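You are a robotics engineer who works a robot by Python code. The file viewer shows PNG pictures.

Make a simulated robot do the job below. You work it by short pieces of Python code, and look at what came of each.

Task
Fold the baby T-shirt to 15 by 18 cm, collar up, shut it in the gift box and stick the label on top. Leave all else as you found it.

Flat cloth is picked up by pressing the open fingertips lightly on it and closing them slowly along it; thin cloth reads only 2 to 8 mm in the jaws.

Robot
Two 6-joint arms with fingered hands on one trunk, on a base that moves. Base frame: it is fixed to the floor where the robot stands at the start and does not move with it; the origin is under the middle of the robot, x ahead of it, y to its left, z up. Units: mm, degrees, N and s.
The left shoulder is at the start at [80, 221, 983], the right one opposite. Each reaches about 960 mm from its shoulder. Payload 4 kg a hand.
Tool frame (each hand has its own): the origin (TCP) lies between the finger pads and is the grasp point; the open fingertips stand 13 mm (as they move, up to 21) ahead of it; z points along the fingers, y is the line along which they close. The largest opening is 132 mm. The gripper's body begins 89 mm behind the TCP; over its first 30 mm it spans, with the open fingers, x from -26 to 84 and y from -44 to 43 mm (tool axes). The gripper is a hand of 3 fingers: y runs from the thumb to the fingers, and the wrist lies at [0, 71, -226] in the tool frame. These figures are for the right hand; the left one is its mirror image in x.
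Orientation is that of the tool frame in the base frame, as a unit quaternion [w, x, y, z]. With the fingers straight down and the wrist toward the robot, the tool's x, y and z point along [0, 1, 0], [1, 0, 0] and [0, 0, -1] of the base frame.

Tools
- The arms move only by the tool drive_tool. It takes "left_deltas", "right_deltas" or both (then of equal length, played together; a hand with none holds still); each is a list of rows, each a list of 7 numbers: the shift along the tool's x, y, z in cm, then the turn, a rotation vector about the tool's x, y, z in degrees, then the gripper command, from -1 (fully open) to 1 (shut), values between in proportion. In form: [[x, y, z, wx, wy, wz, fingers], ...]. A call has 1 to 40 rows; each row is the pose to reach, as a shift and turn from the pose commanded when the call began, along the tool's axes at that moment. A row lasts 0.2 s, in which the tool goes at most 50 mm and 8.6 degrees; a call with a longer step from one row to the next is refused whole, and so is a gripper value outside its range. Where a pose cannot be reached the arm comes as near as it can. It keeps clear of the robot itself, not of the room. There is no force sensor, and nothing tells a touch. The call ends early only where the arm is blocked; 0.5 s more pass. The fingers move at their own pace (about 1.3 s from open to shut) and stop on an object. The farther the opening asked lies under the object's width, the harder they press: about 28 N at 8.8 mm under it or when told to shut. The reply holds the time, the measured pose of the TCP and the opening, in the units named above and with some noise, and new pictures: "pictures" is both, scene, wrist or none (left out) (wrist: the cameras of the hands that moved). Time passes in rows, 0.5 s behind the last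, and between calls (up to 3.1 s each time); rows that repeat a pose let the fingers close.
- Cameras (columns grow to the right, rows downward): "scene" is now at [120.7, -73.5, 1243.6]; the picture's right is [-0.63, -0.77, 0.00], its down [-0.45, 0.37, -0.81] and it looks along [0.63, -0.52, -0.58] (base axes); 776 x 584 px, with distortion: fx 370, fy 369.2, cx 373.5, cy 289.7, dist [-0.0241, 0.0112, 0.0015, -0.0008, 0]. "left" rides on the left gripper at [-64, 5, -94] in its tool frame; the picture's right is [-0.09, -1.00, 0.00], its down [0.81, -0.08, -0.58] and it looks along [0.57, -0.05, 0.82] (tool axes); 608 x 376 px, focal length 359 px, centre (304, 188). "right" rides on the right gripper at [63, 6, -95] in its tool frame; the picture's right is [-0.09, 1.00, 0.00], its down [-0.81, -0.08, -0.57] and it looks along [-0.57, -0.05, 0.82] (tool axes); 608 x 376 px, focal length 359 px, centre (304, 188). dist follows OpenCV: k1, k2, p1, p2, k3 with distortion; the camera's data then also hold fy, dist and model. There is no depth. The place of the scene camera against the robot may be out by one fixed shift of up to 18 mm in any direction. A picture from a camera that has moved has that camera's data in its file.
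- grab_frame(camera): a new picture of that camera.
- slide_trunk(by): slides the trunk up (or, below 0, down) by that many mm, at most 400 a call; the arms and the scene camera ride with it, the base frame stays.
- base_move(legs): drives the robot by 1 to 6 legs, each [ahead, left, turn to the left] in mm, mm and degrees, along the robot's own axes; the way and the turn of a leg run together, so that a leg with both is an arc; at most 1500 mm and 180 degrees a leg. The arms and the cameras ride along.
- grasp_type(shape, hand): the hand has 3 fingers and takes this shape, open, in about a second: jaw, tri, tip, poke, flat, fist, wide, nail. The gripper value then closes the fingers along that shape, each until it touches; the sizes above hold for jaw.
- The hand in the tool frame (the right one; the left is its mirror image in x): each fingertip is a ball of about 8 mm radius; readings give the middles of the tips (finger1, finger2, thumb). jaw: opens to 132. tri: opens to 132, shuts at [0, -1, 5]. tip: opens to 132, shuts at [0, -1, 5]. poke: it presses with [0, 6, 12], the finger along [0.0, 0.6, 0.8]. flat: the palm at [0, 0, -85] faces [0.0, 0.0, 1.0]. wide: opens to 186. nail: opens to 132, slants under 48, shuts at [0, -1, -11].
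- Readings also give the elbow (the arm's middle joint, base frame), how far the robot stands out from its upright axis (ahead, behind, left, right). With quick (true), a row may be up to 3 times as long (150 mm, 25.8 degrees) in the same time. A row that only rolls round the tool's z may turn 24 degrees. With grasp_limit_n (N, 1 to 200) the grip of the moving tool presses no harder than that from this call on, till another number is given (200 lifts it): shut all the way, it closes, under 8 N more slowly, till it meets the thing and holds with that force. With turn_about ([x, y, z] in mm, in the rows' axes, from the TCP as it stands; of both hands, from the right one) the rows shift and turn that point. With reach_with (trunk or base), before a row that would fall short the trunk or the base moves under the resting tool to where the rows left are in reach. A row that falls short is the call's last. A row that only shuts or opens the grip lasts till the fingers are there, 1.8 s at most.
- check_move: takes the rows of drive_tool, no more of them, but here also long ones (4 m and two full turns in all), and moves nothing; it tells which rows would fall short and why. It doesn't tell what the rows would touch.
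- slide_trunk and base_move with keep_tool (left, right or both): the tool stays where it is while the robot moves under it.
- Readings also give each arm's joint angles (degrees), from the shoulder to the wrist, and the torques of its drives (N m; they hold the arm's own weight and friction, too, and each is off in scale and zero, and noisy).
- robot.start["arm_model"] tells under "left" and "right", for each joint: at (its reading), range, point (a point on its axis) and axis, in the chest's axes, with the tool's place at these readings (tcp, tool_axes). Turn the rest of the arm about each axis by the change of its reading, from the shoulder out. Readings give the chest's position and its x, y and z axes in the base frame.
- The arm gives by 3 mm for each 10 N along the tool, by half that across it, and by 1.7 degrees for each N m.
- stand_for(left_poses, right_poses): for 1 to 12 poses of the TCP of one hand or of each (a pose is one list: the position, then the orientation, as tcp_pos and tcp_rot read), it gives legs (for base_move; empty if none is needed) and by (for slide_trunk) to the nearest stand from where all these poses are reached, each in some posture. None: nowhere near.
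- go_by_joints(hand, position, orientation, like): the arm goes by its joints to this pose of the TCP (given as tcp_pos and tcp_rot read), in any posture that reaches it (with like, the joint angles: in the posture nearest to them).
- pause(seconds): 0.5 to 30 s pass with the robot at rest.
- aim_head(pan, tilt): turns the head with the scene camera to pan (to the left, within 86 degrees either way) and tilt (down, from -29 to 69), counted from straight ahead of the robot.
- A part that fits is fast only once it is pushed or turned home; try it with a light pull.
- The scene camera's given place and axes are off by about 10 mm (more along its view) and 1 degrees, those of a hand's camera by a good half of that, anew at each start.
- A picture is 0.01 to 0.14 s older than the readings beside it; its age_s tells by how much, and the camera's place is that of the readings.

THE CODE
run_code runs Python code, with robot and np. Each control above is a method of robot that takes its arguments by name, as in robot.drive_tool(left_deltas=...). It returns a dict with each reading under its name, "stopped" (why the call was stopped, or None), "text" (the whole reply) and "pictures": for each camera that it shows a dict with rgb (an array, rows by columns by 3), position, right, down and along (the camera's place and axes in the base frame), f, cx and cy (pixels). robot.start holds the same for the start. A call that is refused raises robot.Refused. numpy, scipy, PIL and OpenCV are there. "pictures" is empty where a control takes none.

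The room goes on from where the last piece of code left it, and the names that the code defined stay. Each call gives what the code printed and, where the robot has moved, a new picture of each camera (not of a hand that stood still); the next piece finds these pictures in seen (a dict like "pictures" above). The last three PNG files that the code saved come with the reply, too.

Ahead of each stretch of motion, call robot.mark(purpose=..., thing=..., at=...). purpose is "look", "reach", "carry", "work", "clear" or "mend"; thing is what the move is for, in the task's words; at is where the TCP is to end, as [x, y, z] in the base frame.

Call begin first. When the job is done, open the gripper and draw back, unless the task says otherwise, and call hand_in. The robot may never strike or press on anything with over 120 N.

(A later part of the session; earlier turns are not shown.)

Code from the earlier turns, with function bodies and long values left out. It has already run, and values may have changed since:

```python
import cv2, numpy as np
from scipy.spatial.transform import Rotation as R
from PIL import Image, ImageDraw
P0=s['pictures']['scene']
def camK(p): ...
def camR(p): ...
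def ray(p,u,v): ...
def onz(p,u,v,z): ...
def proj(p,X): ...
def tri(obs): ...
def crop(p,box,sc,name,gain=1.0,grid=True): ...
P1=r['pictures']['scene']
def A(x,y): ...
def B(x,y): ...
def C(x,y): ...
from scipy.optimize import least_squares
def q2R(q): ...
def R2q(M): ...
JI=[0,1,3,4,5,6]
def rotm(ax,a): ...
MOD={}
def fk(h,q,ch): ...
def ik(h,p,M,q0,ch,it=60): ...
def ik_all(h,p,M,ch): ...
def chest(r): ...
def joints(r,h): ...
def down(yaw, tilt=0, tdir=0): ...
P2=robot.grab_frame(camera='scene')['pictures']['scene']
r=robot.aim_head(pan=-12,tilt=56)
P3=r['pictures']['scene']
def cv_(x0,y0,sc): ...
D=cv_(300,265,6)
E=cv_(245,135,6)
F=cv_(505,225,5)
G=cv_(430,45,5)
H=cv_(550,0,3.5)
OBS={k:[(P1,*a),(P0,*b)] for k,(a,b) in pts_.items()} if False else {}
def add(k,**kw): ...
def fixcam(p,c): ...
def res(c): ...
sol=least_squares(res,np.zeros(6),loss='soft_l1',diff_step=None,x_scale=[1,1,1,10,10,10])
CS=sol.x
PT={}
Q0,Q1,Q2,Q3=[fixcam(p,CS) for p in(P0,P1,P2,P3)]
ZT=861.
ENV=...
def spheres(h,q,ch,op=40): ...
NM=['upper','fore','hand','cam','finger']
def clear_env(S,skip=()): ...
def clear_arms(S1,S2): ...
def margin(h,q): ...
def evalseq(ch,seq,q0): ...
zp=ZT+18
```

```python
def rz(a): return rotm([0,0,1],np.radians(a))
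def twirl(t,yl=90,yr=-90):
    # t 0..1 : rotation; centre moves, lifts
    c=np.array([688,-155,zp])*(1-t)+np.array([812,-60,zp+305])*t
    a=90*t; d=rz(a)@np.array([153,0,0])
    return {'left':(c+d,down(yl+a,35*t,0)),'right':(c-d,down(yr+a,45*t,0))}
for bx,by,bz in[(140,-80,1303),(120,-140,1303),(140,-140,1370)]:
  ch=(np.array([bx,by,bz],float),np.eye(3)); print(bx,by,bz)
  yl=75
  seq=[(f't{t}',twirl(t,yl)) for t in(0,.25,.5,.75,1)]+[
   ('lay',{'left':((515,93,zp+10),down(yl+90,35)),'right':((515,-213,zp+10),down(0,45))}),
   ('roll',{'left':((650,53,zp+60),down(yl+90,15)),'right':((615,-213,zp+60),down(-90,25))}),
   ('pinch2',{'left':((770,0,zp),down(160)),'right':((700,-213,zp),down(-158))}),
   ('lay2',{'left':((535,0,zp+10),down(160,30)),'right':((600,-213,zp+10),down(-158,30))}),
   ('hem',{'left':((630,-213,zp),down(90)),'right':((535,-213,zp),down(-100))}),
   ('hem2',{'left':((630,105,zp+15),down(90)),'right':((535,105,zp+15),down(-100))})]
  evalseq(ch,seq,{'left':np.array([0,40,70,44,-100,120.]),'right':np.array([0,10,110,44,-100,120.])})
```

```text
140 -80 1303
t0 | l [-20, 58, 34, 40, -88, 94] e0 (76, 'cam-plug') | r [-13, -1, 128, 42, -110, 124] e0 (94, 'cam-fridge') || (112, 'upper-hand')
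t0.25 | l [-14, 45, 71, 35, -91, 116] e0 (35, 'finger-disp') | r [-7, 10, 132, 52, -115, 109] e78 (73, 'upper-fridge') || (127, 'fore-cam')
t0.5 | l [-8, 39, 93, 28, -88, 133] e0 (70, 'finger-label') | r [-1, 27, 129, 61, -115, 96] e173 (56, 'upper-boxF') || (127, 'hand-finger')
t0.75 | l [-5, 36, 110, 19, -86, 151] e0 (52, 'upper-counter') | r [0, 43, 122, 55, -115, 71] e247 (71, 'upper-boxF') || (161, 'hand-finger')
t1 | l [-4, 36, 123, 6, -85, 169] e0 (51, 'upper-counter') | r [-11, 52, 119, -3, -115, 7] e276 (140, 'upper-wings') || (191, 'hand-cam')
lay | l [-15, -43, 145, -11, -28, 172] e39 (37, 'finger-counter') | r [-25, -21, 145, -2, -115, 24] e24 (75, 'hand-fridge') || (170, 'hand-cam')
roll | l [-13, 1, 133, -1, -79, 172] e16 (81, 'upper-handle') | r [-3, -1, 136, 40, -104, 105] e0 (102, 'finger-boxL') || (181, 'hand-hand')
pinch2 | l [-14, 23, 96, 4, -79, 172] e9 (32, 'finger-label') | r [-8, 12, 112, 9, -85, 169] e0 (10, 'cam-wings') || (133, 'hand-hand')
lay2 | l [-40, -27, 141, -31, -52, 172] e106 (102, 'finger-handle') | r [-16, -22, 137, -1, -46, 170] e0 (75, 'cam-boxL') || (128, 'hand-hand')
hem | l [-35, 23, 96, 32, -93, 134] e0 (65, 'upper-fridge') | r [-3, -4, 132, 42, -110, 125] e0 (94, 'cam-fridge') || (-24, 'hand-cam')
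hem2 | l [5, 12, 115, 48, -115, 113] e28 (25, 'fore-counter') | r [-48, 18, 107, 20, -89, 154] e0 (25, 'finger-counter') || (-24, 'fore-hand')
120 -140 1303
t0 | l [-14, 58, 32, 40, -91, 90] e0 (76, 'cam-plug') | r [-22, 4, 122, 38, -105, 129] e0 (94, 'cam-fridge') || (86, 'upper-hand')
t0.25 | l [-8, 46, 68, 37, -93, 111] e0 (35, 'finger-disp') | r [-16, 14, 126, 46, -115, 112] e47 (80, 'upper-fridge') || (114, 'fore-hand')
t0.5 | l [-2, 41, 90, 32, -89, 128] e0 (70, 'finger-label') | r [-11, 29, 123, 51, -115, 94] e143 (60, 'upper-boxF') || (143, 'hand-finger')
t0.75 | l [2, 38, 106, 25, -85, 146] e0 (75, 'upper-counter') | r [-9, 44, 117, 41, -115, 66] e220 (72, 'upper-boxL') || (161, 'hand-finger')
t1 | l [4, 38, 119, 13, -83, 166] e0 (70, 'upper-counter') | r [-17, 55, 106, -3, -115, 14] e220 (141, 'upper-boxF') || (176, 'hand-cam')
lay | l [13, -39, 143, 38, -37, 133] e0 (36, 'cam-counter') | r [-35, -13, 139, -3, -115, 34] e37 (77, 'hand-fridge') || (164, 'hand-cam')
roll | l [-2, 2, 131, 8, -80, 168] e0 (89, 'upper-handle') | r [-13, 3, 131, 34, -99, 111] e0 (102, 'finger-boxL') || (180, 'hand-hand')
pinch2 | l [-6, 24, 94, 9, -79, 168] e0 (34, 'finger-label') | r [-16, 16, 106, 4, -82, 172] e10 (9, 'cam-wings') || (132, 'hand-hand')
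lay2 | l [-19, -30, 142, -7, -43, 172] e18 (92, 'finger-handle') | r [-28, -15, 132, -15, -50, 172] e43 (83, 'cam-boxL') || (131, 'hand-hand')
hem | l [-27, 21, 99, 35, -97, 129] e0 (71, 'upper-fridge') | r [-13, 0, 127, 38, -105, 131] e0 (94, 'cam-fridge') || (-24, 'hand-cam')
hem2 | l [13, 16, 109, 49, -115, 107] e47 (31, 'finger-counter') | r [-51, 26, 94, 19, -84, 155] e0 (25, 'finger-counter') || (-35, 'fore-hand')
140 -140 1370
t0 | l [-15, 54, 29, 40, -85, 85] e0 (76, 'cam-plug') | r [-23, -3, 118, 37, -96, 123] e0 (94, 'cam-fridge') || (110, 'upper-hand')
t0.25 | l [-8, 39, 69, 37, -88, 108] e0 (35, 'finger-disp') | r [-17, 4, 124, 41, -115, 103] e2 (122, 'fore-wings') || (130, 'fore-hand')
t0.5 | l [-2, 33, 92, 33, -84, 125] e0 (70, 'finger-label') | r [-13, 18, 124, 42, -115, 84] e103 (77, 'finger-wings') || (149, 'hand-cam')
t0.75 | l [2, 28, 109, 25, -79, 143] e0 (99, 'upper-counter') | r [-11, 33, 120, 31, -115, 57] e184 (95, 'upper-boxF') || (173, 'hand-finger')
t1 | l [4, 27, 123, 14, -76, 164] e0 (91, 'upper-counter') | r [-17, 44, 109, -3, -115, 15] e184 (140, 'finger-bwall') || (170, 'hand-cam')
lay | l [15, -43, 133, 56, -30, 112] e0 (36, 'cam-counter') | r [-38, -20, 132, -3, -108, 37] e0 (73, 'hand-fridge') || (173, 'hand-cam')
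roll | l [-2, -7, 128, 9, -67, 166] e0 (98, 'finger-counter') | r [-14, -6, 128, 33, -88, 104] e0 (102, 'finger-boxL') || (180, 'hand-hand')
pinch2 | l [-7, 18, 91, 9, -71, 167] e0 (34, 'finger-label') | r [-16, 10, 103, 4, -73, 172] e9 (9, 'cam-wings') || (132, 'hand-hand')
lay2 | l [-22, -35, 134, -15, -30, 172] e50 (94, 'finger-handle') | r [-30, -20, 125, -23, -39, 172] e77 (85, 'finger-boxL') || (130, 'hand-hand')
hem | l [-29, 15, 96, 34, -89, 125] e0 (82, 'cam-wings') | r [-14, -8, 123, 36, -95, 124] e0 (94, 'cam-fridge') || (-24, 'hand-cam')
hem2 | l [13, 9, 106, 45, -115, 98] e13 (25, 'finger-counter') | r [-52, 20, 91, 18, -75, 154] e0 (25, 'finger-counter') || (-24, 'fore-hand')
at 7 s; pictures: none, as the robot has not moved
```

```python
for bx,by,bz in[(145,-95,1303),(145,-95,1375)]:
  ch=(np.array([bx,by,bz],float),np.eye(3)); print(bx,by,bz)
  seq=[('hover',{'left':((803,-5,zp+110),down(92)),'right':((537,-5,zp+110),down(-95))}),
   ('pinch',{'left':((803,-5,zp),down(92)),'right':((537,-5,zp),down(-95))}),
   ('hang',{'left':((795,60,zp+275),down(92,22,-90)),'right':((529,60,zp+275),down(-95,22,90))}),
   ('mid',{'left':((795,-90,zp+135),down(92,5,-90)),'right':((529,-90,zp+135),down(-95,25,90))}),
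   ('lay',{'left':((795,-240,zp+10),down(92)),'right':((529,-240,zp+10),down(-95,25,90))}),
   ('pinch2',{'left':((745,5,zp),down(95)),'right':((535,-65,zp),down(-90))}),
   ('lay2',{'left':((745,-215,zp+10),down(95)),'right':((535,-145,zp+10),down(-90,25,90))}),
   ('hem',{'left':((530,-180,zp),down(125))}),('hem2',{'left':((850,-180,zp+15),down(125))}),
   ('col',{'left':((845,-180,zp),down(145))}),('col2',{'left':((530,-180,zp+15),down(145,20))})]
  evalseq(ch,seq,{'left':np.array([0,40,70,44,-100,120.]),'right':np.array([0,10,110,44,-100,120.])})
ch=(np.array([2,-1,1375.]),np.eye(3))
qL,_=ik('left',np.array([660,90,zp+110]),down(92),[0,40,70,44,-100,120.],ch); qR,_=ik('right',np.array([394,90,zp+110]),down(-95),[0,10,110,44,-100,120.],ch)
print(qL,qR)
q0L,q0R=joints(r,'left'),joints(r,'right')
for t in np.linspace(0,1,11):
    a=q0L+(qL-q0L)*t;b=q0R+(qR-q0R)*t;Sa=spheres('left',a,ch,100);Sb=spheres('right',b,ch,100)
    print(round(t,1),fk('left',a,ch)[0],clear_env(Sa),fk('right',b,ch)[0],clear_env(Sb),clear_arms(Sa,Sb))
```

```text
145 -95 1303
hover | l [-6, 42, 83, 43, -112, 119] e0 (40, 'finger-label') | r [-38, 19, 125, 30, -111, 152] e0 (68, 'upper-fridge') || (-1, 'upper-finger')
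pinch | l [-6, 35, 76, 40, -101, 110] e0 (12, 'finger-label') | r [-38, 8, 118, 28, -95, 143] e0 (94, 'cam-fridge') || (9, 'fore-hand')
hang | l [8, 52, 86, 75, -115, 134] e0 (89, 'fore-bottle') | r [-37, 35, 129, 45, -107, 170] e0 (92, 'upper-fridge') || (26, 'upper-finger')
mid | l [-13, 44, 83, 46, -106, 126] e0 (101, 'finger-label') | r [-12, 6, 138, 63, -101, 147] e0 (91, 'upper-fridge') || (56, 'upper-finger')
lay | l [-27, 47, 56, 34, -82, 121] e0 (45, 'hand-wings') | r [16, -7, 126, 73, -112, 116] e0 (50, 'finger-boxL') || (143, 'hand-cam')
pinch2 | l [-6, 26, 92, 41, -104, 116] e0 (25, 'cam-label') | r [-30, 4, 123, 35, -101, 135] e0 (94, 'cam-fridge') || (66, 'fore-hand')
lay2 | l [-28, 36, 76, 33, -88, 129] e0 (48, 'hand-wings') | r [-2, -6, 126, 67, -101, 118] e0 (73, 'fore-boxF') || (61, 'fore-hand')
hem | l [-43, 4, 122, 8, -87, 170] e0 (74, 'upper-handle')
hem2 | l [-23, 46, 59, 21, -71, 147] e0 (81, 'cam-plug')
col | l [-25, 43, 62, 7, -65, 170] e0 (94, 'cam-fridge')
col2 | l [-57, -3, 128, -27, -73, 172] e79 (102, 'upper-handle')
145 -95 1375
hover | l [-6, 37, 79, 41, -105, 113] e0 (40, 'finger-label') | r [-38, 11, 121, 29, -101, 146] e0 (133, 'upper-fridge') || (4, 'fore-hand')
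pinch | l [-6, 33, 67, 40, -93, 103] e0 (12, 'finger-label') | r [-38, 3, 110, 28, -84, 138] e0 (94, 'cam-fridge') || (32, 'fore-hand')
hang | l [8, 45, 86, 72, -113, 127] e0 (89, 'fore-bottle') | r [-37, 24, 129, 43, -99, 162] e0 (132, 'upper-fridge') || (11, 'upper-finger')
mid | l [-13, 38, 80, 44, -100, 120] e0 (101, 'finger-label') | r [-12, -3, 133, 61, -95, 135] e0 (160, 'fore-wings') || (77, 'upper-finger')
lay | l [-27, 46, 45, 36, -73, 114] e0 (45, 'hand-wings') | r [16, -10, 117, 68, -108, 103] e0 (50, 'finger-boxL') || (143, 'hand-cam')
pinch2 | l [-6, 23, 84, 39, -96, 109] e0 (25, 'cam-label') | r [-30, -1, 115, 34, -91, 128] e0 (94, 'cam-fridge') || (76, 'fore-hand')
lay2 | l [-28, 34, 68, 33, -79, 123] e0 (48, 'hand-wings') | r [-2, -10, 117, 66, -95, 106] e0 (82, 'fore-boxL') || (77, 'fore-hand')
hem | l [-43, 0, 114, 8, -75, 169] e0 (94, 'cam-fridge')
hem2 | l [-23, 45, 48, 23, -60, 142] e0 (81, 'cam-plug')
col | l [-25, 42, 51, 8, -54, 168] e0 (94, 'cam-fridge')
col2 | l [-57, -7, 119, -29, -63, 172] e104 (116, 'hand-fridge')
[  -5.9   36.9   79.    41.2 -104.9  113. ] [ -38.1   11.1  120.6   28.6 -100.5  146.4]
0.0 [282.4 428.  786.9] (82, 'finger-counter') [ 223.4 -349.2 1421.1] (182, 'upper-rwall') (306, 'upper-upper')
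0.1 [346.5 434.1 791.8] (18, 'finger-counter') [ 171.3 -350.7 1453.2] (225, 'upper-rwall') (312, 'upper-upper')
0.2 [406.9 431.7 800.5] (-13, 'finger-counter') [ 159.8 -366.5 1525.9] (249, 'upper-lid') (312, 'upper-upper')
0.3 [462.9 420.4 811.9] (-24, 'cam-counter') [ 213.8 -379.5 1612.5] (232, 'upper-boxF') (312, 'upper-upper')
0.4 [513.9 399.4 825.6] (-45, 'hand-counter') [ 333.3 -363.3 1674.1] (222, 'upper-boxF') (312, 'upper-upper')
0.5 [559.1 368.7 841.5] (-25, 'hand-counter') [ 486.4 -298.  1674.3] (214, 'upper-fridge') (312, 'upper-upper')
0.6 [597.5 328.1 860.4] (-13, 'finger-counter') [ 620.3 -185.1 1595.6] (195, 'upper-fridge') (306, 'upper-upper')
0.7 [628.  278.2 883.4] (-13, 'finger-counter') [ 684.2  -52.  1448.4] (189, 'upper-fridge') (267, 'upper-upper')
0.8 [649.2 220.5 911.6] (-8, 'finger-counter') [ 654.2   58.8 1268.2] (197, 'upper-fridge') (140, 'fore-finger')
0.9 [660.2 156.8 946.5] (14, 'finger-counter') [ 543.3  110.3 1101.9] (183, 'finger-counter') (-19, 'fore-finger')
1.0 [660.  90. 989.] (59, 'finger-counter') [394.  90. 989.] (66, 'finger-counter') (4, 'fore-hand')
at 7 s; pictures: none, as the robot has not moved
```

```python
def score(ch,seq,q0):
    q=dict(q0); mc=1e9;mm=1e9;me=0
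    for name,d in seq:
        S={}
        for h,(p,M) in d.items():
            q[h],e=ik(h,np.array(p,float),M,q[h],ch); S[h]=spheres(h,q[h],ch); me=max(me,e); mm=min(mm,margin(h,q[h]))
        if len(S)==2: mc=min(mc,clear_arms(S['left'],S['right'])[0])
    return round(me),mc,round(mm,1)
Q0J={'left':np.array([0,40,70,44,-100,120.]),'right':np.array([0,10,110,44,-100,120.])}
seq=[('pinch',{'left':((803,-5,zp),down(92)),'right':((537,-5,zp),down(-95))}),
   ('up',{'left':((800,0,zp+135),down(92,12,-90)),'right':((534,0,zp+135),down(-95,15,90))}),
   ('hang',{'left':((795,55,zp+275),down(92,26,-90)),'right':((529,55,zp+275),down(-95,26,90))}),
   ('mid',{'left':((795,-90,zp+135),down(92,8,-90)),'right':((529,-90,zp+135),down(-98,22,90))}),
   ('lay',{'left':((795,-242,zp+10),down(92)),'right':((529,-242,zp+10),down(-105,18,90))})]
for bx in(130,150):
 for by in(-90,-60,-30):
  print(bx,by,[(bz,score((np.array([bx,by,bz],float),np.eye(3)),seq,Q0J)) for bz in(1303,1340,1375)])
```

```text
130 -90 [(1303, (0, 14, np.float64(3.4))), (1340, (0, 25, np.float64(4.2))), (1375, (0, 23, np.float64(5.2)))]
130 -60 [(1303, (0, 26, np.float64(3.0))), (1340, (0, 36, np.float64(6.1))), (1375, (0, 38, np.float64(7.2)))]
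130 -30 [(1303, (3, 38, np.float64(0.0))), (1340, (3, 48, np.float64(2.1))), (1375, (16, 52, np.float64(4.9)))]
150 -90 [(1303, (0, 11, np.float64(1.8))), (1340, (0, 20, np.float64(3.4))), (1375, (0, 24, np.float64(4.3)))]
150 -60 [(1303, (0, 23, np.float64(1.0))), (1340, (0, 32, np.float64(5.3))), (1375, (0, 39, np.float64(6.3)))]
150 -30 [(1303, (9, 36, np.float64(0.0))), (1340, (0, 44, np.float64(1.0))), (1375, (0, 53, np.float64(3.8)))]
at 7 s; pictures: none, as the robot has not moved
```

```python
from scipy.interpolate import CubicSpline, PchipInterpolator
from scipy.spatial.transform import RotationSpline, Slerp
ST={'r':r}; CMD={}; OPEN={'left':132.,'right':132.}; LOG=[]; TIPS=[]
def sync(hs=('left','right')):
    for h in hs: CMD[h]=(np.array(ST['r'][h+'_tcp_pos'],float),q2R(ST['r'][h+'_tcp_rot']))
def upd(r_):
    ST['r']=r_; LOG.append({k:v for k,v in r_.items() if k not in('pictures','text')})
    for h in('left','right'): TIPS.append((r_[h+'_shape'],r_[h+'_grip_width'],np.array(r_[h+'_fingertips'])))
    return r_
def deltas(h,rows):
    p0,M0=CMD[h]
    return [[*map(float,M0.T@(np.array(p)-p0)/10),*map(float,np.degrees(R.from_matrix(M0.T@M).as_rotvec())),float(np.clip(1-2*o/132,-1,1))] for p,M,o in rows]
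def pad(rows):
    n=max(len(v) for v in rows.values()); return {h:list(v)+[v[-1]]*(n-len(v)) for h,v in rows.items()},n
def show(hs=('left','right')):
    r_=ST['r']
    for h in hs:
        p=np.array(r_[h+'_tcp_pos']); 
        print(h,p,'off',p-CMD[h][0],'ang %.1f'%np.degrees(R.from_matrix(CMD[h][1].T@q2R(r_[h+'_tcp_rot'])).magnitude()),'w',r_[h+'_grip_width'],'q',joints(r_,h),'tq',np.array(r_[h+'_joint torques'])[JI].tolist())
    print('t',r_['time_s'],'chest',r_['chest position'],'stopped',r_['stopped'])
def sim(rows,verbose=False,ch=None,q0=None,skip=()):
    rows,n=pad(rows); ch=ch or chest(ST['r']); q=q0 or {h:joints(ST['r'],h) for h in('left','right')}; q=dict(q)
    w={'err':(0,0),'arms':((1e9,''),0)}
    for i in range(n):
        S={}
        for h in('left','right'):
            if h in rows:
                p,M,o=rows[h][i]; q[h],e=ik(h,np.array(p,float),M,q[h],ch)
                if e>w['err'][0]: w['err']=(round(e,1),i,h)
                S[h]=spheres(h,q[h],ch,o); c=clear_env(S[h],skip); m=round(float(margin(h,q[h])),1)
                if c[0]<w.get(h,((1e9,),))[0][0]: w[h]=(c,i)
                if m<w.get(h+'_m',(1e9,))[0]: w[h+'_m']=(m,i)
                if verbose: print(i,h,np.array(p),q[h],c)
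            else: S[h]=spheres(h,q[h],ch,OPEN[h])
        c=clear_arms(S['left'],S['right'])
        if c[0]<w['arms'][0][0]: w['arms']=(c,i)
    print('n',n,w,{h:q[h].round().tolist() for h in rows}); return q
def check(rows):
    rows,n=pad(rows); c=robot.check_move(**{h+'_deltas':deltas(h,v[:40]) for h,v in rows.items()}); print(c['text'][:900])
def run(rows,pictures='none',quiet=False,**kw):
    rows,n=pad(rows)
    for i in range(0,n,40):
        r_=upd(robot.drive_tool(**{h+'_deltas':deltas(h,v[i:i+40]) for h,v in rows.items()},pictures=pictures if i+40>=n else 'none',**kw))
        for h,v in rows.items(): p,M,o=v[min(i+39,n-1)]; CMD[h]=(np.array(p,float),M); OPEN[h]=o
        if r_['stopped']:
            print('STOPPED',r_['stopped'],r_['text'][:500]); show(); sync(rows.keys()); raise RuntimeError('stopped')
    if not quiet: show(rows.keys())
    return r_
def timeparam(dense,v=40,w=7.5,nmin=2,ramp=2.0):
    # dense: {hand:[(p,M,o)...]} equal length; returns rows with eased speed
    hs=list(dense); N=len(dense[hs[0]]); c=np.zeros(N)
    for i in range(1,N):
        c[i]=c[i-1]+max(1e-6,max(max(np.linalg.norm(dense[h][i][0]-dense[h][i-1][0])/v,np.degrees(R.from_matrix(dense[h][i-1][1].T@dense[h][i][1]).magnitude())/w) for h in hs))
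    n=max(nmin,int(np.ceil(c[-1]+ramp))); k=np.arange(n)+.5; sp=np.minimum(1,np.minimum(k,n-k)/max(ramp,1e-6)); u=np.cumsum(sp)/sp.sum()*c[-1]
    idx=np.interp(u,c,np.arange(N)); out={}
    for h in hs:
        out[h]=[]
        for f in idx:
            i=min(int(f),N-2);a=f-i;A_,B_=dense[h][i],dense[h][i+1]
            out[h].append((A_[0]*(1-a)+B_[0]*a,A_[1]@R.from_rotvec(a*R.from_matrix(A_[1].T@B_[1]).as_rotvec()).as_matrix(),A_[2]*(1-a)+B_[2]*a))
    return out
def path(wps,start=None,**kw):
    # wps {hand:[(p,M,o),...]} same count; smooth through the points, starting from the commanded pose
    dense={}; full={h:[(start[h] if start else (*CMD[h],OPEN[h]))]+list(v) for h,v in wps.items()}
    K=len(next(iter(full.values()))); t=np.zeros(K)
    for i in range(1,K): t[i]=t[i-1]+np.sqrt(max(1,max(max(np.linalg.norm(np.array(f[i][0],float)-np.array(f[i-1][0],float)),2*np.degrees(R.from_matrix(f[i][1].T@f[i-1][1]).magnitude())) for f in full.values())))
    tt=np.linspace(0,t[-1],40*K)
    for h,f in full.items():
        Pp=PchipInterpolator(t,np.array([x[0] for x in f],float))(tt); Ms=Slerp(t,R.from_matrix([x[1] for x in f]))(tt).as_matrix(); oo=np.interp(tt,t,[x[2] for x in f])
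        dense[h]=list(zip(Pp,Ms,oo))
    return timeparam(dense,**kw)
def jdense(h,qs,ch,o0,o1,N=200):
    from math import comb
    n=len(qs)-1; out=[]; x0,T0,_,_=fk(h,qs[0],ch)
    for t in np.linspace(0,1,N):
        q=sum(comb(n,i)*t**i*(1-t)**(n-i)*np.array(qs[i],float) for i in range(n+1)); x,T,_,_=fk(h,q,ch); out.append((x,T,o0+(o1-o0)*t))
    return out
ch=(np.array([2,-1,1370.]),np.eye(3))
qL,_=ik('left',np.array([655,45,zp+125]),down(92),Q0J['left'],ch); qR,_=ik('right',np.array([390,10,zp+100]),down(-95),Q0J['right'],ch)
cL=[q0L,np.array([25,-15,150,-5,-80,20]),np.array([5,35,105,30,-100,90]),qL]; cR=[q0R,np.array([25,50,120,22,40,30]),np.array([5,15,115,35,-75,115]),qR]
rows=timeparam({'left':jdense('left',cL,ch,132,44),'right':jdense('right',cR,ch,132,44)},v=48,w=8.3,ramp=1.5)
print(len(rows['left']))
for t in range(0,len(rows['left']),3): print(rows['left'][t][0],rows['right'][t][0])
from math import comb
for t in np.linspace(0,1,11):
    a,b=[sum(comb(3,i)*t**i*(1-t)**(3-i)*c_[i] for i in range(4)) for c_ in(cL,cR)];Sa=spheres('left',a,ch,132-88*t);Sb=spheres('right',b,ch,132-88*t)
    print(round(t,1),a,clear_env(Sa),b,clear_env(Sb),clear_arms(Sa,Sb))
```

```text
45
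[290.2 431.1 788.7] [ 217.7 -349.3 1417.2]
[353.8 451.8 849.4] [ 173. -354. 1444.]
[406.2 461.4 903.9] [ 151.7 -368.  1495.5]
[450.4 462.9 948.9] [ 165.  -390.9 1557.9]
[489.4 458.1 983.8] [ 216.4 -417.3 1614.4]
[ 525.4  448.  1009.6] [ 300.7 -438.9 1649.6]
[ 559.6  432.8 1027.8] [ 406.3 -447.3 1653.3]
[ 592.4  412.1 1039.9] [ 517.9 -435.8 1621.1]
[ 623.6  385.5 1047.3] [ 618.7 -401.2 1554.6]
[ 652.1  352.4 1051. ] [ 693.7 -344.3 1460.1]
[ 676.6  312.2 1051.8] [ 730.3 -270.1 1347.8]
[ 694.6  265.3 1050.1] [ 721.4 -188.8 1232.5]
[ 703.8  211.6 1045.8] [ 667.6 -111.1 1127.2]
[ 700.5  150.2 1037.5] [ 574.3  -46.8 1042.6]
[ 676.9   79.7 1019.7] [450.8  -3.1 989.3]
0.0 [  33.2  -23.5  118.5  -27.  -101.6  -29.9] (67, 'finger-counter') [ 30.9  76.6 130.9  21.4 115.1 -15.2] (182, 'upper-rwall') (306, 'upper-upper')
0.1 [ 30.4 -19.8 125.8 -20.  -96.3 -14.4] (-8, 'finger-counter') [ 28.7  68.4 127.8  21.9  91.5  -0.5] (200, 'upper-rwall') (310, 'upper-upper')
0.2 [ 27.  -14.1 129.  -12.5 -93.2   2. ] (3, 'finger-counter') [ 25.7  59.9 125.2  23.   66.2  15.9] (225, 'upper-rwall') (312, 'upper-upper')
0.3 [ 23.1  -7.  128.8  -4.7 -91.8  18.8] (9, 'finger-counter') [ 21.8  51.3 123.   24.6  40.1  33.5] (185, 'finger-rwall') (312, 'upper-upper')
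0.4 [ 18.7   1.  125.8   3.2 -92.   35.6] (50, 'finger-counter') [ 17.1  42.7 121.5  26.4  13.8  51.8] (161, 'finger-rwall') (312, 'upper-upper')
0.5 [ 14.1   9.4 120.4  11.  -93.2  52.2] (77, 'finger-counter') [ 11.6  34.5 120.5  28.3 -11.9  70. ] (185, 'upper-fridge') (312, 'upper-upper')
0.6 [  9.2  17.6 113.4  18.5 -95.2  68.2] (94, 'finger-counter') [  5.3  26.7 120.4  30.2 -36.3  87.7] (126, 'finger-lid') (312, 'upper-upper')
0.7 [  4.3  25.1 105.3  25.4 -97.7  83. ] (101, 'finger-counter') [ -1.8  19.6 121.   31.9 -58.6 104.1] (102, 'finger-wings') (299, 'hand-hand')
0.8 [  -0.7   31.4   96.7   31.5 -100.2   96.5] (105, 'finger-counter') [ -9.7  13.4 122.5  33.2 -78.  118.8] (212, 'finger-wings') (139, 'hand-finger')
0.9 [  -5.6   36.    88.    36.5 -102.5  108.2] (97, 'finger-counter') [-18.5   8.3 125.   34.  -93.8 131.1] (172, 'finger-counter') (117, 'fore-hand')
1.0 [ -10.4   38.3   80.1   40.3 -104.1  117.7] (120, 'finger-counter') [ -27.9    4.4  128.5   34.1 -105.4  140.4] (130, 'finger-handle') (59, 'fore-hand')
at 7 s; pictures: none, as the robot has not moved
```

```python
from scipy.optimize import minimize
def bez(c_,t): n=len(c_)-1; return sum(comb(n,i)*t**i*(1-t)**(n-i)*np.array(c_[i]) for i in range(n+1))
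def costL(x):
    c_=[q0L,x[:6],x[6:],qL]; c=0;pp=None
    for t in np.linspace(0,1,22):
        q=bez(c_,t); S=spheres('left',q,ch,132-88*t); p,T,_,_=fk('left',q,ch)
        d=1e9
        for n in('counter','handle','disp'):
            lo,hi=ENV[n]; d=min(d,(np.linalg.norm(np.maximum(0,np.maximum(np.array(lo)-S[:,:3],S[:,:3]-np.array(hi))),axis=1)-S[:,3]).min())
        c+=max(0,60-d)**2*3+max(0,5-margin('left',q))**2*100+max(0,-25-q[1])**2*50+max(0,q[2]-140)**2*50
        if pp is not None: c+=np.sum((p-pp[0])**2)/10+np.sum((q-pp[1])**2)
        pp=(p,q)
    return c
o=minimize(costL,np.r_[25,-25,150,-5,-60,10,5,25,130,30,-100,90.],method='L-BFGS-B',options=dict(maxiter=40))
cL=[q0L,o.x[:6],o.x[6:],qL]; print(o.x)
for t in np.linspace(0,1,11):
    a,b=bez(cL,t),bez(cR,t);Sa=spheres('left',a,ch,132-88*t);Sb=spheres('right',b,ch,132-88*t)
    print(round(t,1),a,fk('left',a,ch)[0],clear_env(Sa),clear_arms(Sa,Sb))
```

```text
[  29.7  -23.3  146.6  -48.6 -118.6   14.2   -5.3   -0.9  160.6    0.5 -104.8   88.4]
0.0 [  33.2  -23.5  118.5  -27.  -101.6  -29.9] [282.4 428.  781.9] (67, 'finger-counter') (306, 'upper-upper')
0.1 [  31.3  -22.8  126.4  -31.4 -105.8  -15.8] [289.8 464.7 853. ] (64, 'finger-counter') (307, 'upper-upper')
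0.2 [  27.8  -20.7  133.   -32.1 -108.5   -0.4] [310.6 482.2 921.9] (60, 'finger-counter') (310, 'upper-upper')
0.3 [  23.2  -17.5  137.8  -29.5 -109.8   15.9] [341.7 481.4 979.6] (87, 'cam-counter') (312, 'upper-upper')
0.4 [  17.8  -12.9  140.3  -24.1 -110.    32.7] [ 382.7  463.4 1020.1] (65, 'finger-counter') (312, 'upper-upper')
0.5 [  12.    -7.2  140.   -16.4 -109.5   49.5] [ 434.   428.  1042.1] (62, 'finger-counter') (312, 'upper-upper')
0.6 [   6.1   -0.3  136.4   -6.8 -108.4   65.8] [ 493.5  373.5 1047.7] (77, 'finger-counter') (312, 'upper-upper')
0.7 [   0.6    7.7  129.2    4.1 -107.1   81.3] [ 554.4  299.5 1041.4] (81, 'finger-counter') (311, 'upper-upper')
0.8 [  -4.2   16.9  117.7   16.  -105.8   95.4] [ 606.8  211.3 1028.4] (78, 'finger-counter') (144, 'hand-finger')
0.9 [  -8.    27.1  101.5   28.2 -104.7  107.7] [ 641.8  121.  1013.9] (82, 'finger-counter') (92, 'hand-cam')
1.0 [ -10.4   38.3   80.1   40.3 -104.1  117.7] [ 655.   45. 1004.] (120, 'finger-counter') (59, 'fore-hand')
at 7 s; pictures: none, as the robot has not moved
```

```python
robot.mark(purpose='reach',thing='baby T-shirt',at=[795,-15,1004])
upd(robot.slide_trunk(by=68)); sync(); show()
ch=chest(ST['r']); cL[0]=joints(ST['r'],'left'); cR[0]=joints(ST['r'],'right')
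dn={'left':jdense('left',cL,ch,132,44),'right':jdense('right',cR,ch,132,44)}
for w_ in np.arange(8.3,12,0.1):
    rows=timeparam(dn,v=48*w_/8.3,w=w_,ramp=1.5)
    if len(rows['left'])<=40: break
print(w_); sim(rows); check(rows)
```

```text
left [282.2 427.6 780.9] off [0. 0. 0.] ang 0.0 w 131.9 q [  33.   -23.5  118.3  -27.  -101.5  -29.7] tq [0.65, 0.64, 7.83, -0.36, 0.06, 0.01]
right [ 225.2 -349.4 1414.4] off [0. 0. 0.] ang 0.0 w 131.9 q [ 30.8  76.4 131.   21.3 115.1 -15.2] tq [-0.68, 18.03, -2.12, -0.09, -0.44, 0.01]
t 8.7 chest [2.0, -0.9, 1370.7] stopped None
9.399999999999997
n 40 {'err': (np.float64(0.0), 39, 'right'), 'arms': ((59, 'fore-hand'), 39), 'left': ((56, 'finger-counter'), 19), 'left_m': (5.0, 14), 'right': ((98, 'finger-wings'), 29), 'right_m': (2.0, 0)} {'left': [-10.0, 38.0, 80.0, 40.0, -104.0, 118.0], 'right': [-28.0, 4.0, 128.0, 34.0, -105.0, 140.0]}
right hand would fall short: row 23 (row 23: the arm can't take that pose from this posture; short by 49.0 mm and 346.0 degrees; another posture of the arm reaches the last pose; with reach_with the robot looks for a place from which the rows are in reach)
left fingertips at the last pose, as now bent (base frame): [[663.0, 121.0, 1000.0], [639.0, 120.0, 1000.0], [656.0, -28.0, 1001.0]]
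right fingertips at the last pose, as now bent (base frame): [[394.0, -64.0, 975.0], [370.0, -62.0, 975.0], [395.0, 85.0, 976.0]]
at 9 s; pictures: scene, right, left
```

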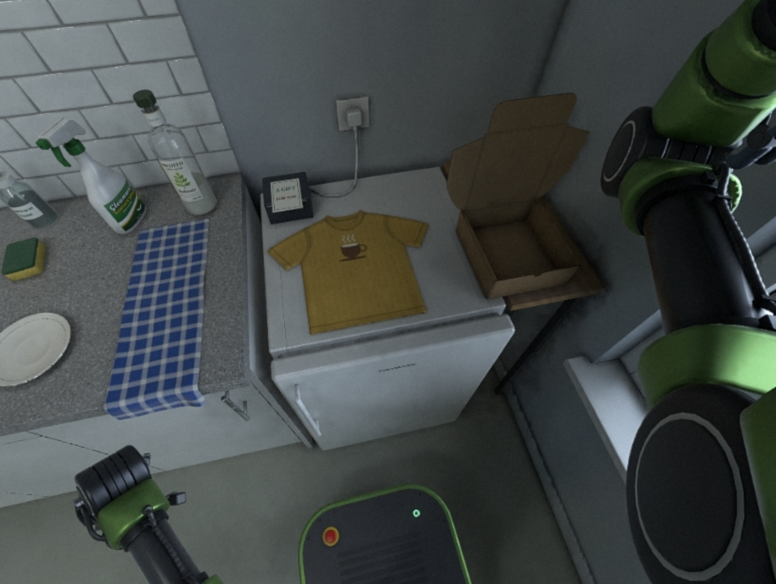

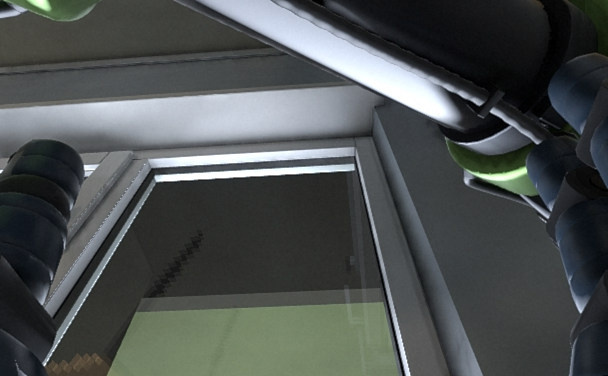

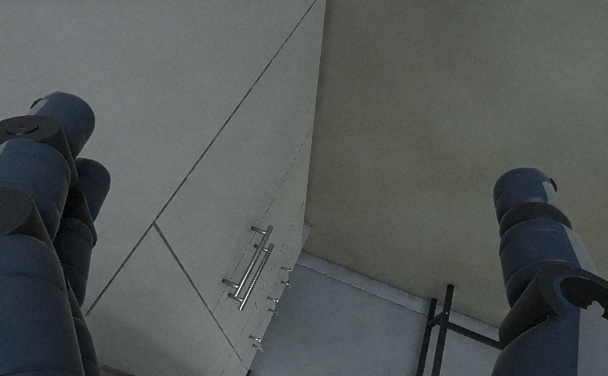

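```python
def deltas(h,rows):
    p0,M0=CMD[h]; out=[]; prev=np.zeros(3)
    for p,M,o in rows:
        rv=R.from_matrix(M0.T@M).as_rotvec(); n=np.linalg.norm(rv)
        if n>1e-6:
            alt=rv*(1-2*np.pi/n)
            if np.linalg.norm(alt-prev)<np.linalg.norm(rv-prev): rv=alt
        prev=rv
        out.append([*map(float,M0.T@(np.array(p)-p0)/10),*map(float,np.degrees(rv)),float(np.clip(1-2*o/132,-1,1))])
    return out
d=np.array(deltas('right',rows['right'])); print(np.linalg.norm(np.diff(d[:,3:6],axis=0),axis=1), np.linalg.norm(d[-1,3:6]))
check(rows)
```

```text
[ 9.3  9.3  9.3  9.3  9.3  9.3  9.3  9.4  9.4  9.5  9.5  9.6  9.7  9.9 10.1 10.2 10.5 10.7 11.  11.3 11.7 12.1 12.5 13.  13.5 14.1 14.7 15.2 15.8 16.5 17.2
 18.  18.8 19.7 20.5 21.1 21.4 19.5  5.4] 264.9999224111669
every row is in reach
left fingertips at the last pose, as now bent (base frame): [[663.0, 121.0, 1000.0], [639.0, 120.0, 1000.0], [656.0, -28.0, 1001.0]]
right fingertips at the last pose, as now bent (base frame): [[394.0, -64.0, 975.0], [370.0, -62.0, 975.0], [395.0, 85.0, 976.0]]
at 9 s; pictures: scene
```

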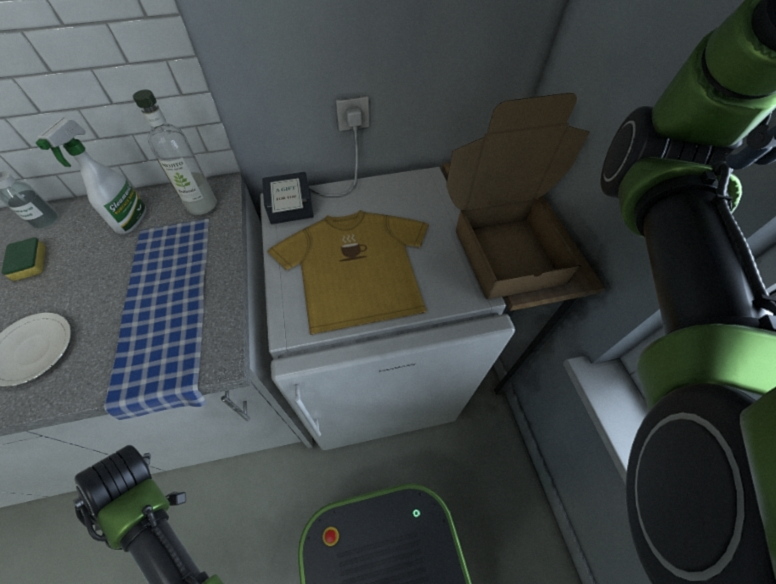

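```python
robot.mark(purpose='reach',thing='baby T-shirt',at=[655,45,1004])
r=run(rows,pictures='both',quick=True)
PA=r['pictures']; RA=r
print(r['left_fingertips'],r['right_fingertips'],r['stands out'])
```

```text
left [ 654.    47.  1005.1] off [-0.5  1.7  1.3] ang 0.2 w 44.4 q [ -10.3   38.1   81.1   40.5 -104.7  118.2] tq [0.44, 19.31, 7.33, 0.45, 0.2, 0.07]
right [388.2  10.3 980.2] off [-1.3 -0.   1. ] ang 0.3 w 45.1 q [ -28.3    4.   129.4   33.7 -105.5  140.7] tq [-0.95, 9.94, 7.2, 0.03, 0.43, 0.01]
t 17.9 chest [3.6, 0.1, 1370.6] stopped None
[[-12.1, 30.4, 4.9], [12.8, 30.2, 5.3], [0.4, -30.3, 3.8]] [[12.3, 30.4, 5.4], [-12.3, 30.5, 5.2], [0.3, -31.1, 4.3]] [740.0, 290.0, 300.0, 320.0]
at 18 s; pictures: scene, right, left
```

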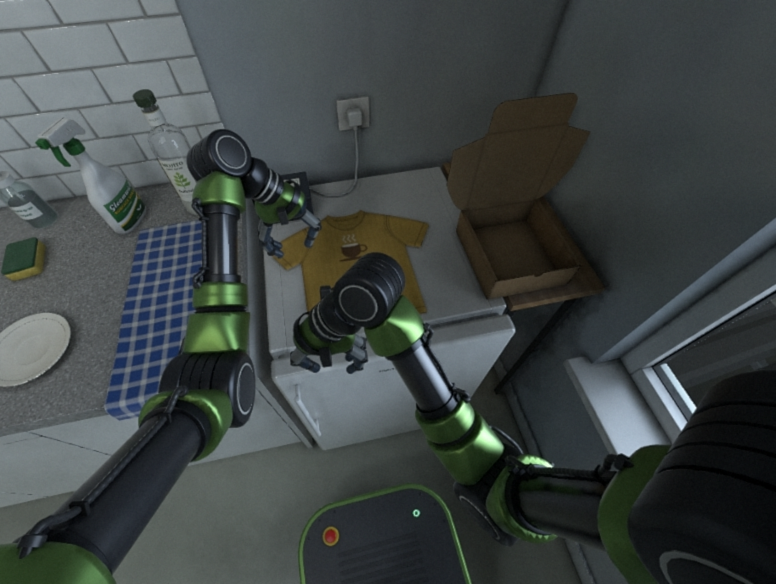

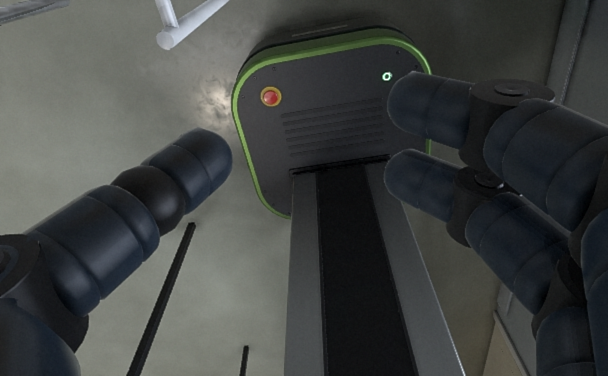

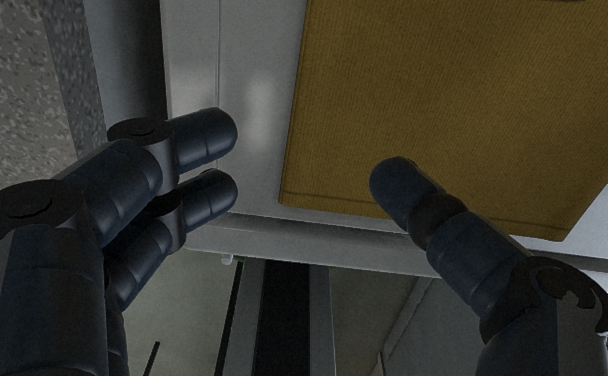

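```python
def tipsW(r_,h): return np.array(r_[h+'_tcp_pos'])+np.array(r_[h+'_fingertips'])@q2R(r_[h+'_tcp_rot']).T
def overlay(p,box,sc,name,X,gain=1.6,rad=None,lines=()):
    crop(p,box,sc,name,gain); im=Image.open(name); d=ImageDraw.Draw(im)
    for x in X:
        u,v=(proj(p,x)[0]+.5-np.array(box[:2]))*sc; rr=3 if rad is None else rad*p['f']/((np.array(x)-p['position'])@p['along'])*sc
        d.ellipse([u-rr,v-rr,u+rr,v+rr],outline='red')
    for L in lines:
        d.line([tuple((proj(p,x)[0]+.5-np.array(box[:2]))*sc) for x in L],fill='cyan')
    im.save(name)
overlay(fixcam(PA['scene'],CS),(230,170,400,390),6,'a.png',[*tipsW(r,'left'),*tipsW(r,'right')],rad=8)
overlay(PA['left'],(0,0,608,376),2.5,'b.png',[*tipsW(r,'left')],rad=8,gain=2,lines=[[PT['pitL'],PT['hemL'],PT['hemR'],PT['pitR']]])
overlay(PA['right'],(0,0,608,376),2.5,'c.png',[*tipsW(r,'right')],rad=8,gain=2)
```

```text
at 18 s; pictures: a.png, b.png, c.png
```

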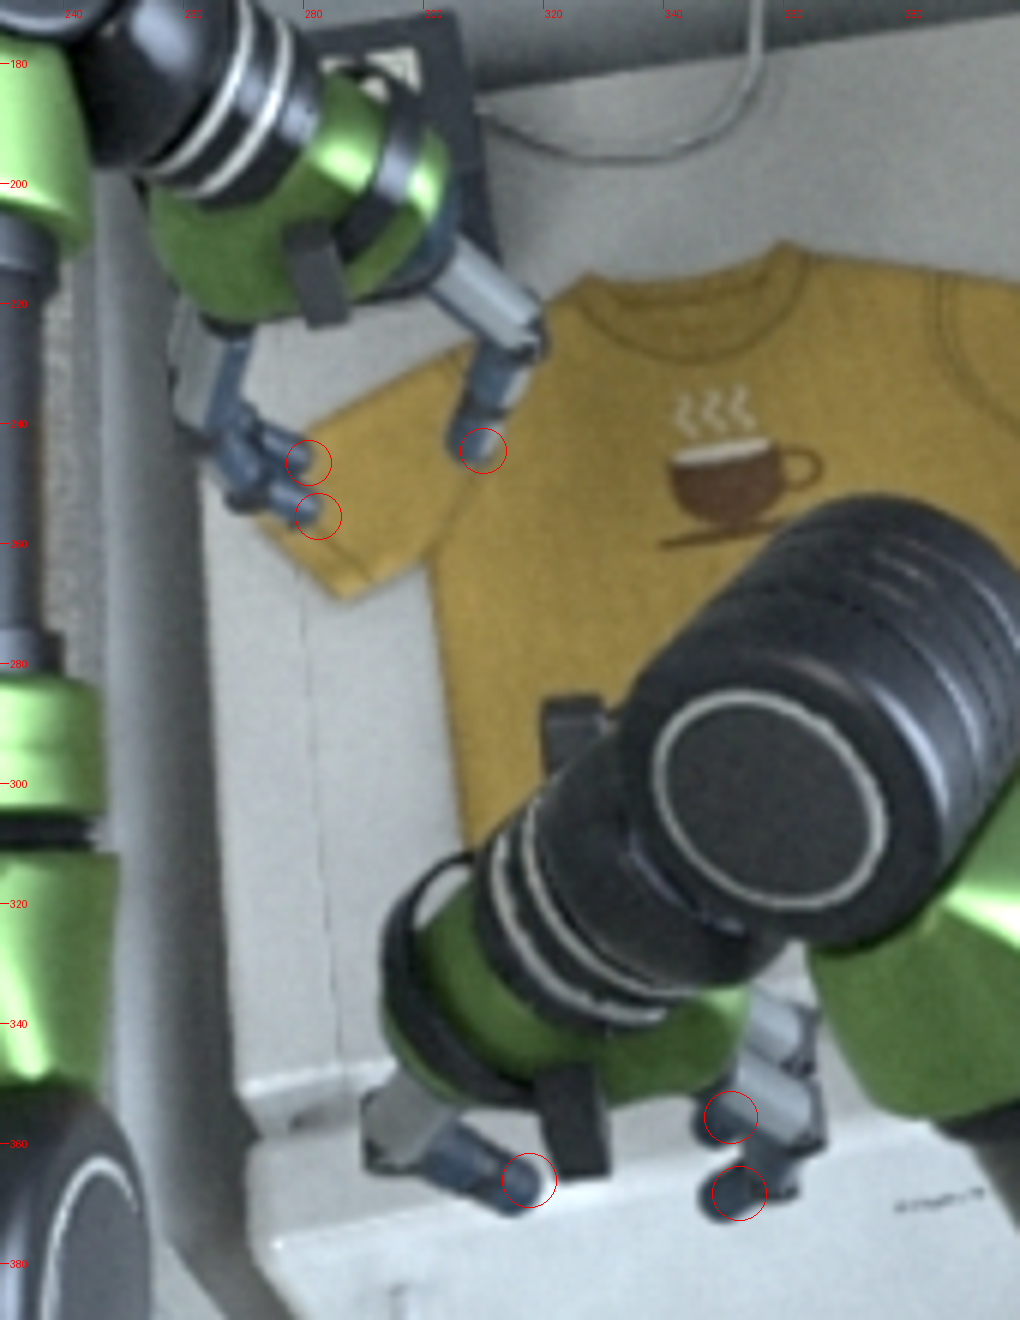

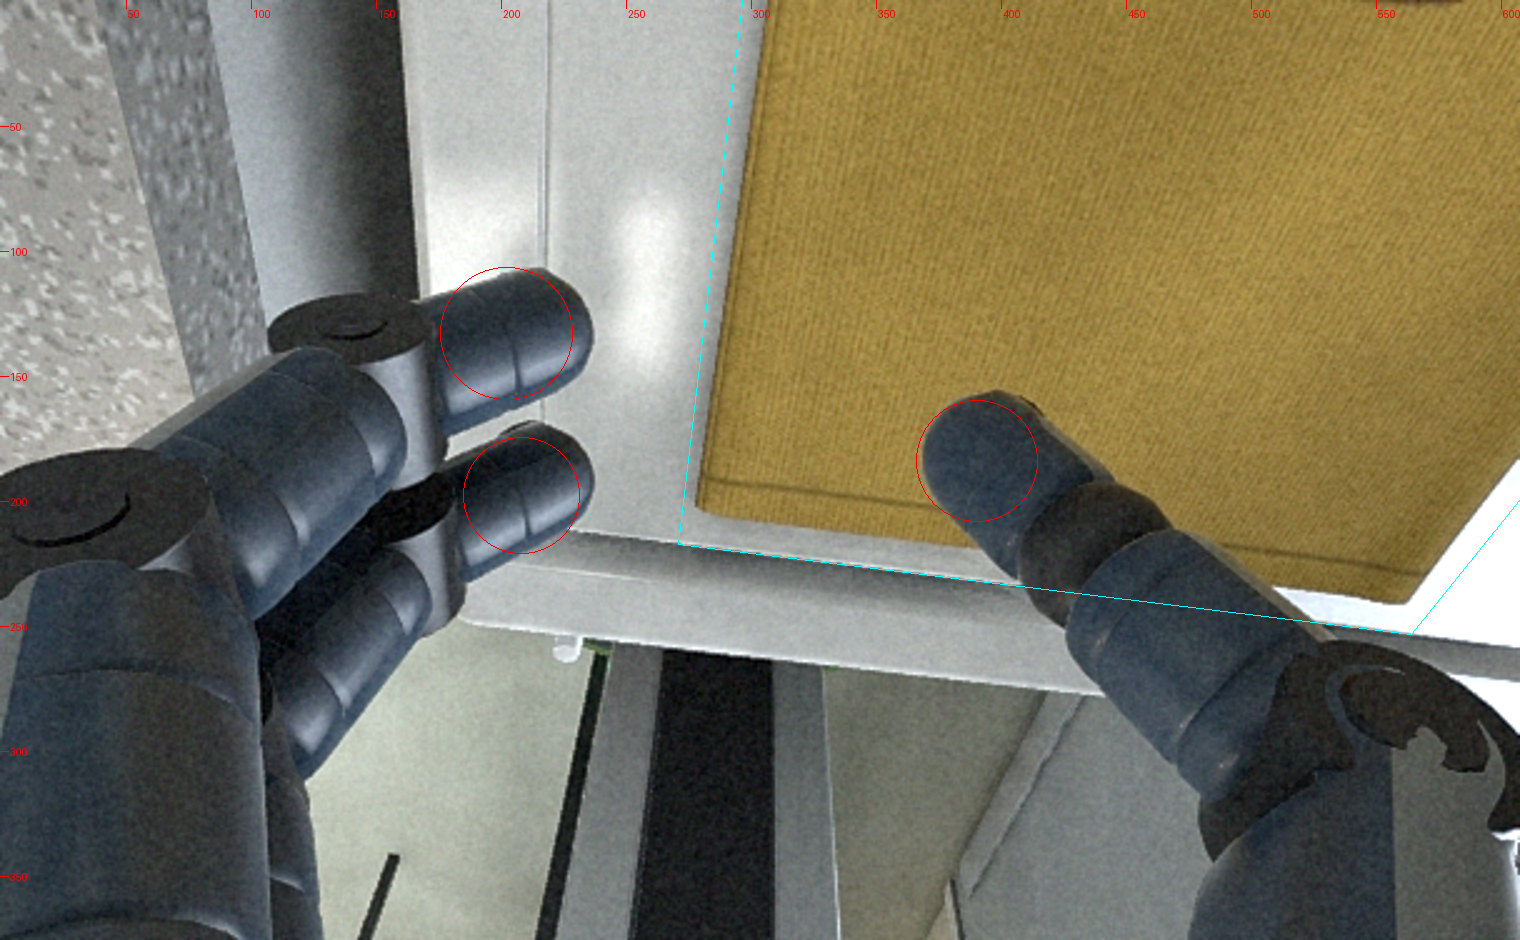

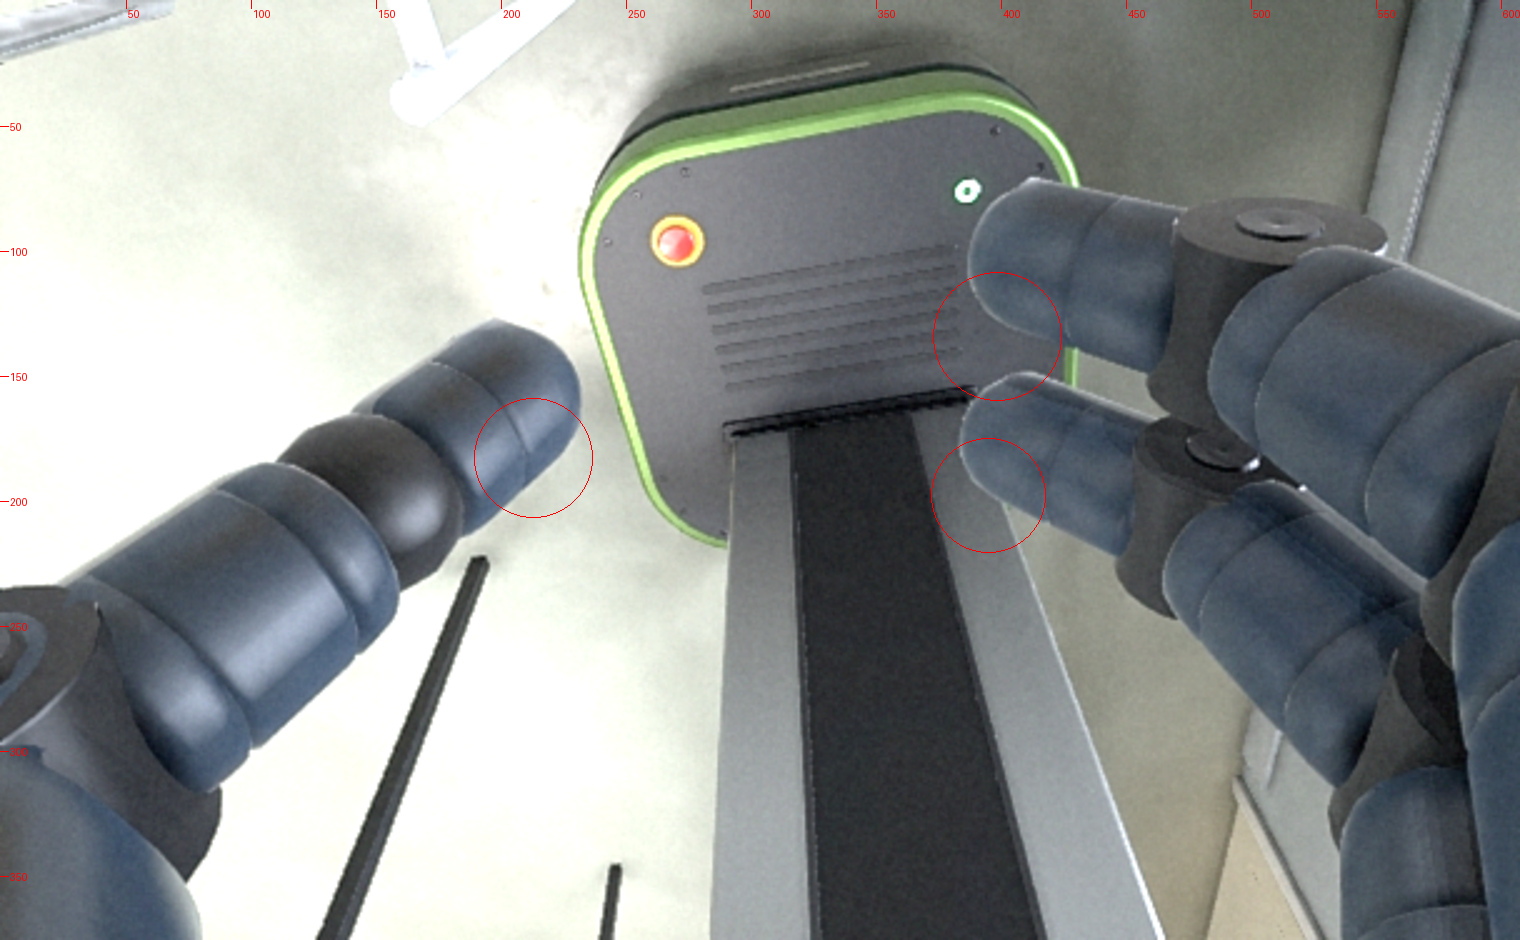

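```python
QA=fixcam(PA['scene'],CS)
print(tri([(QA,331,536),(PA['right'],270.5,96.5)]),tri([(QA,416,513),(PA['right'],386.5,76)]))
for z in(60,150,230): print(z,onz(PA['right'],318,35,z),onz(PA['right'],320,28,z),onz(PA['right'],320,45,z),onz(QA,370,495,z))
print(tri([(QA,318,434),(PA['right'],166,40)]))
crop(PA['scene'],(270,400,500,584),5,'a.png',2)
```

```text
(array([146.8, 142.9, 207.2]), [array([ 0.3, -0. ]), array([-0.4, -0. ])]) (array([ 148.3, -139.6,  215.5]), [array([ 1.5, -0.8]), array([-2.2,  0.8])])
60 [237.2   2.6  60. ] [253.3  -5.3  60. ] [211.2   1.3  60. ] [242.4  -0.1  60. ]
150 [256.3   2.3 150. ] [271.   -4.9 150. ] [232.5   1.1 150. ] [235.5  -0.6 150. ]
230 [273.2   2.  230. ] [286.6  -4.6 230. ] [251.5   0.9 230. ] [229.4  -1.1 230. ]
(array([371.5, 120.3, 686.2]), [array([-14.7,  -7.6]), array([39. , 15.1])])
at 18 s; pictures: a.png
```

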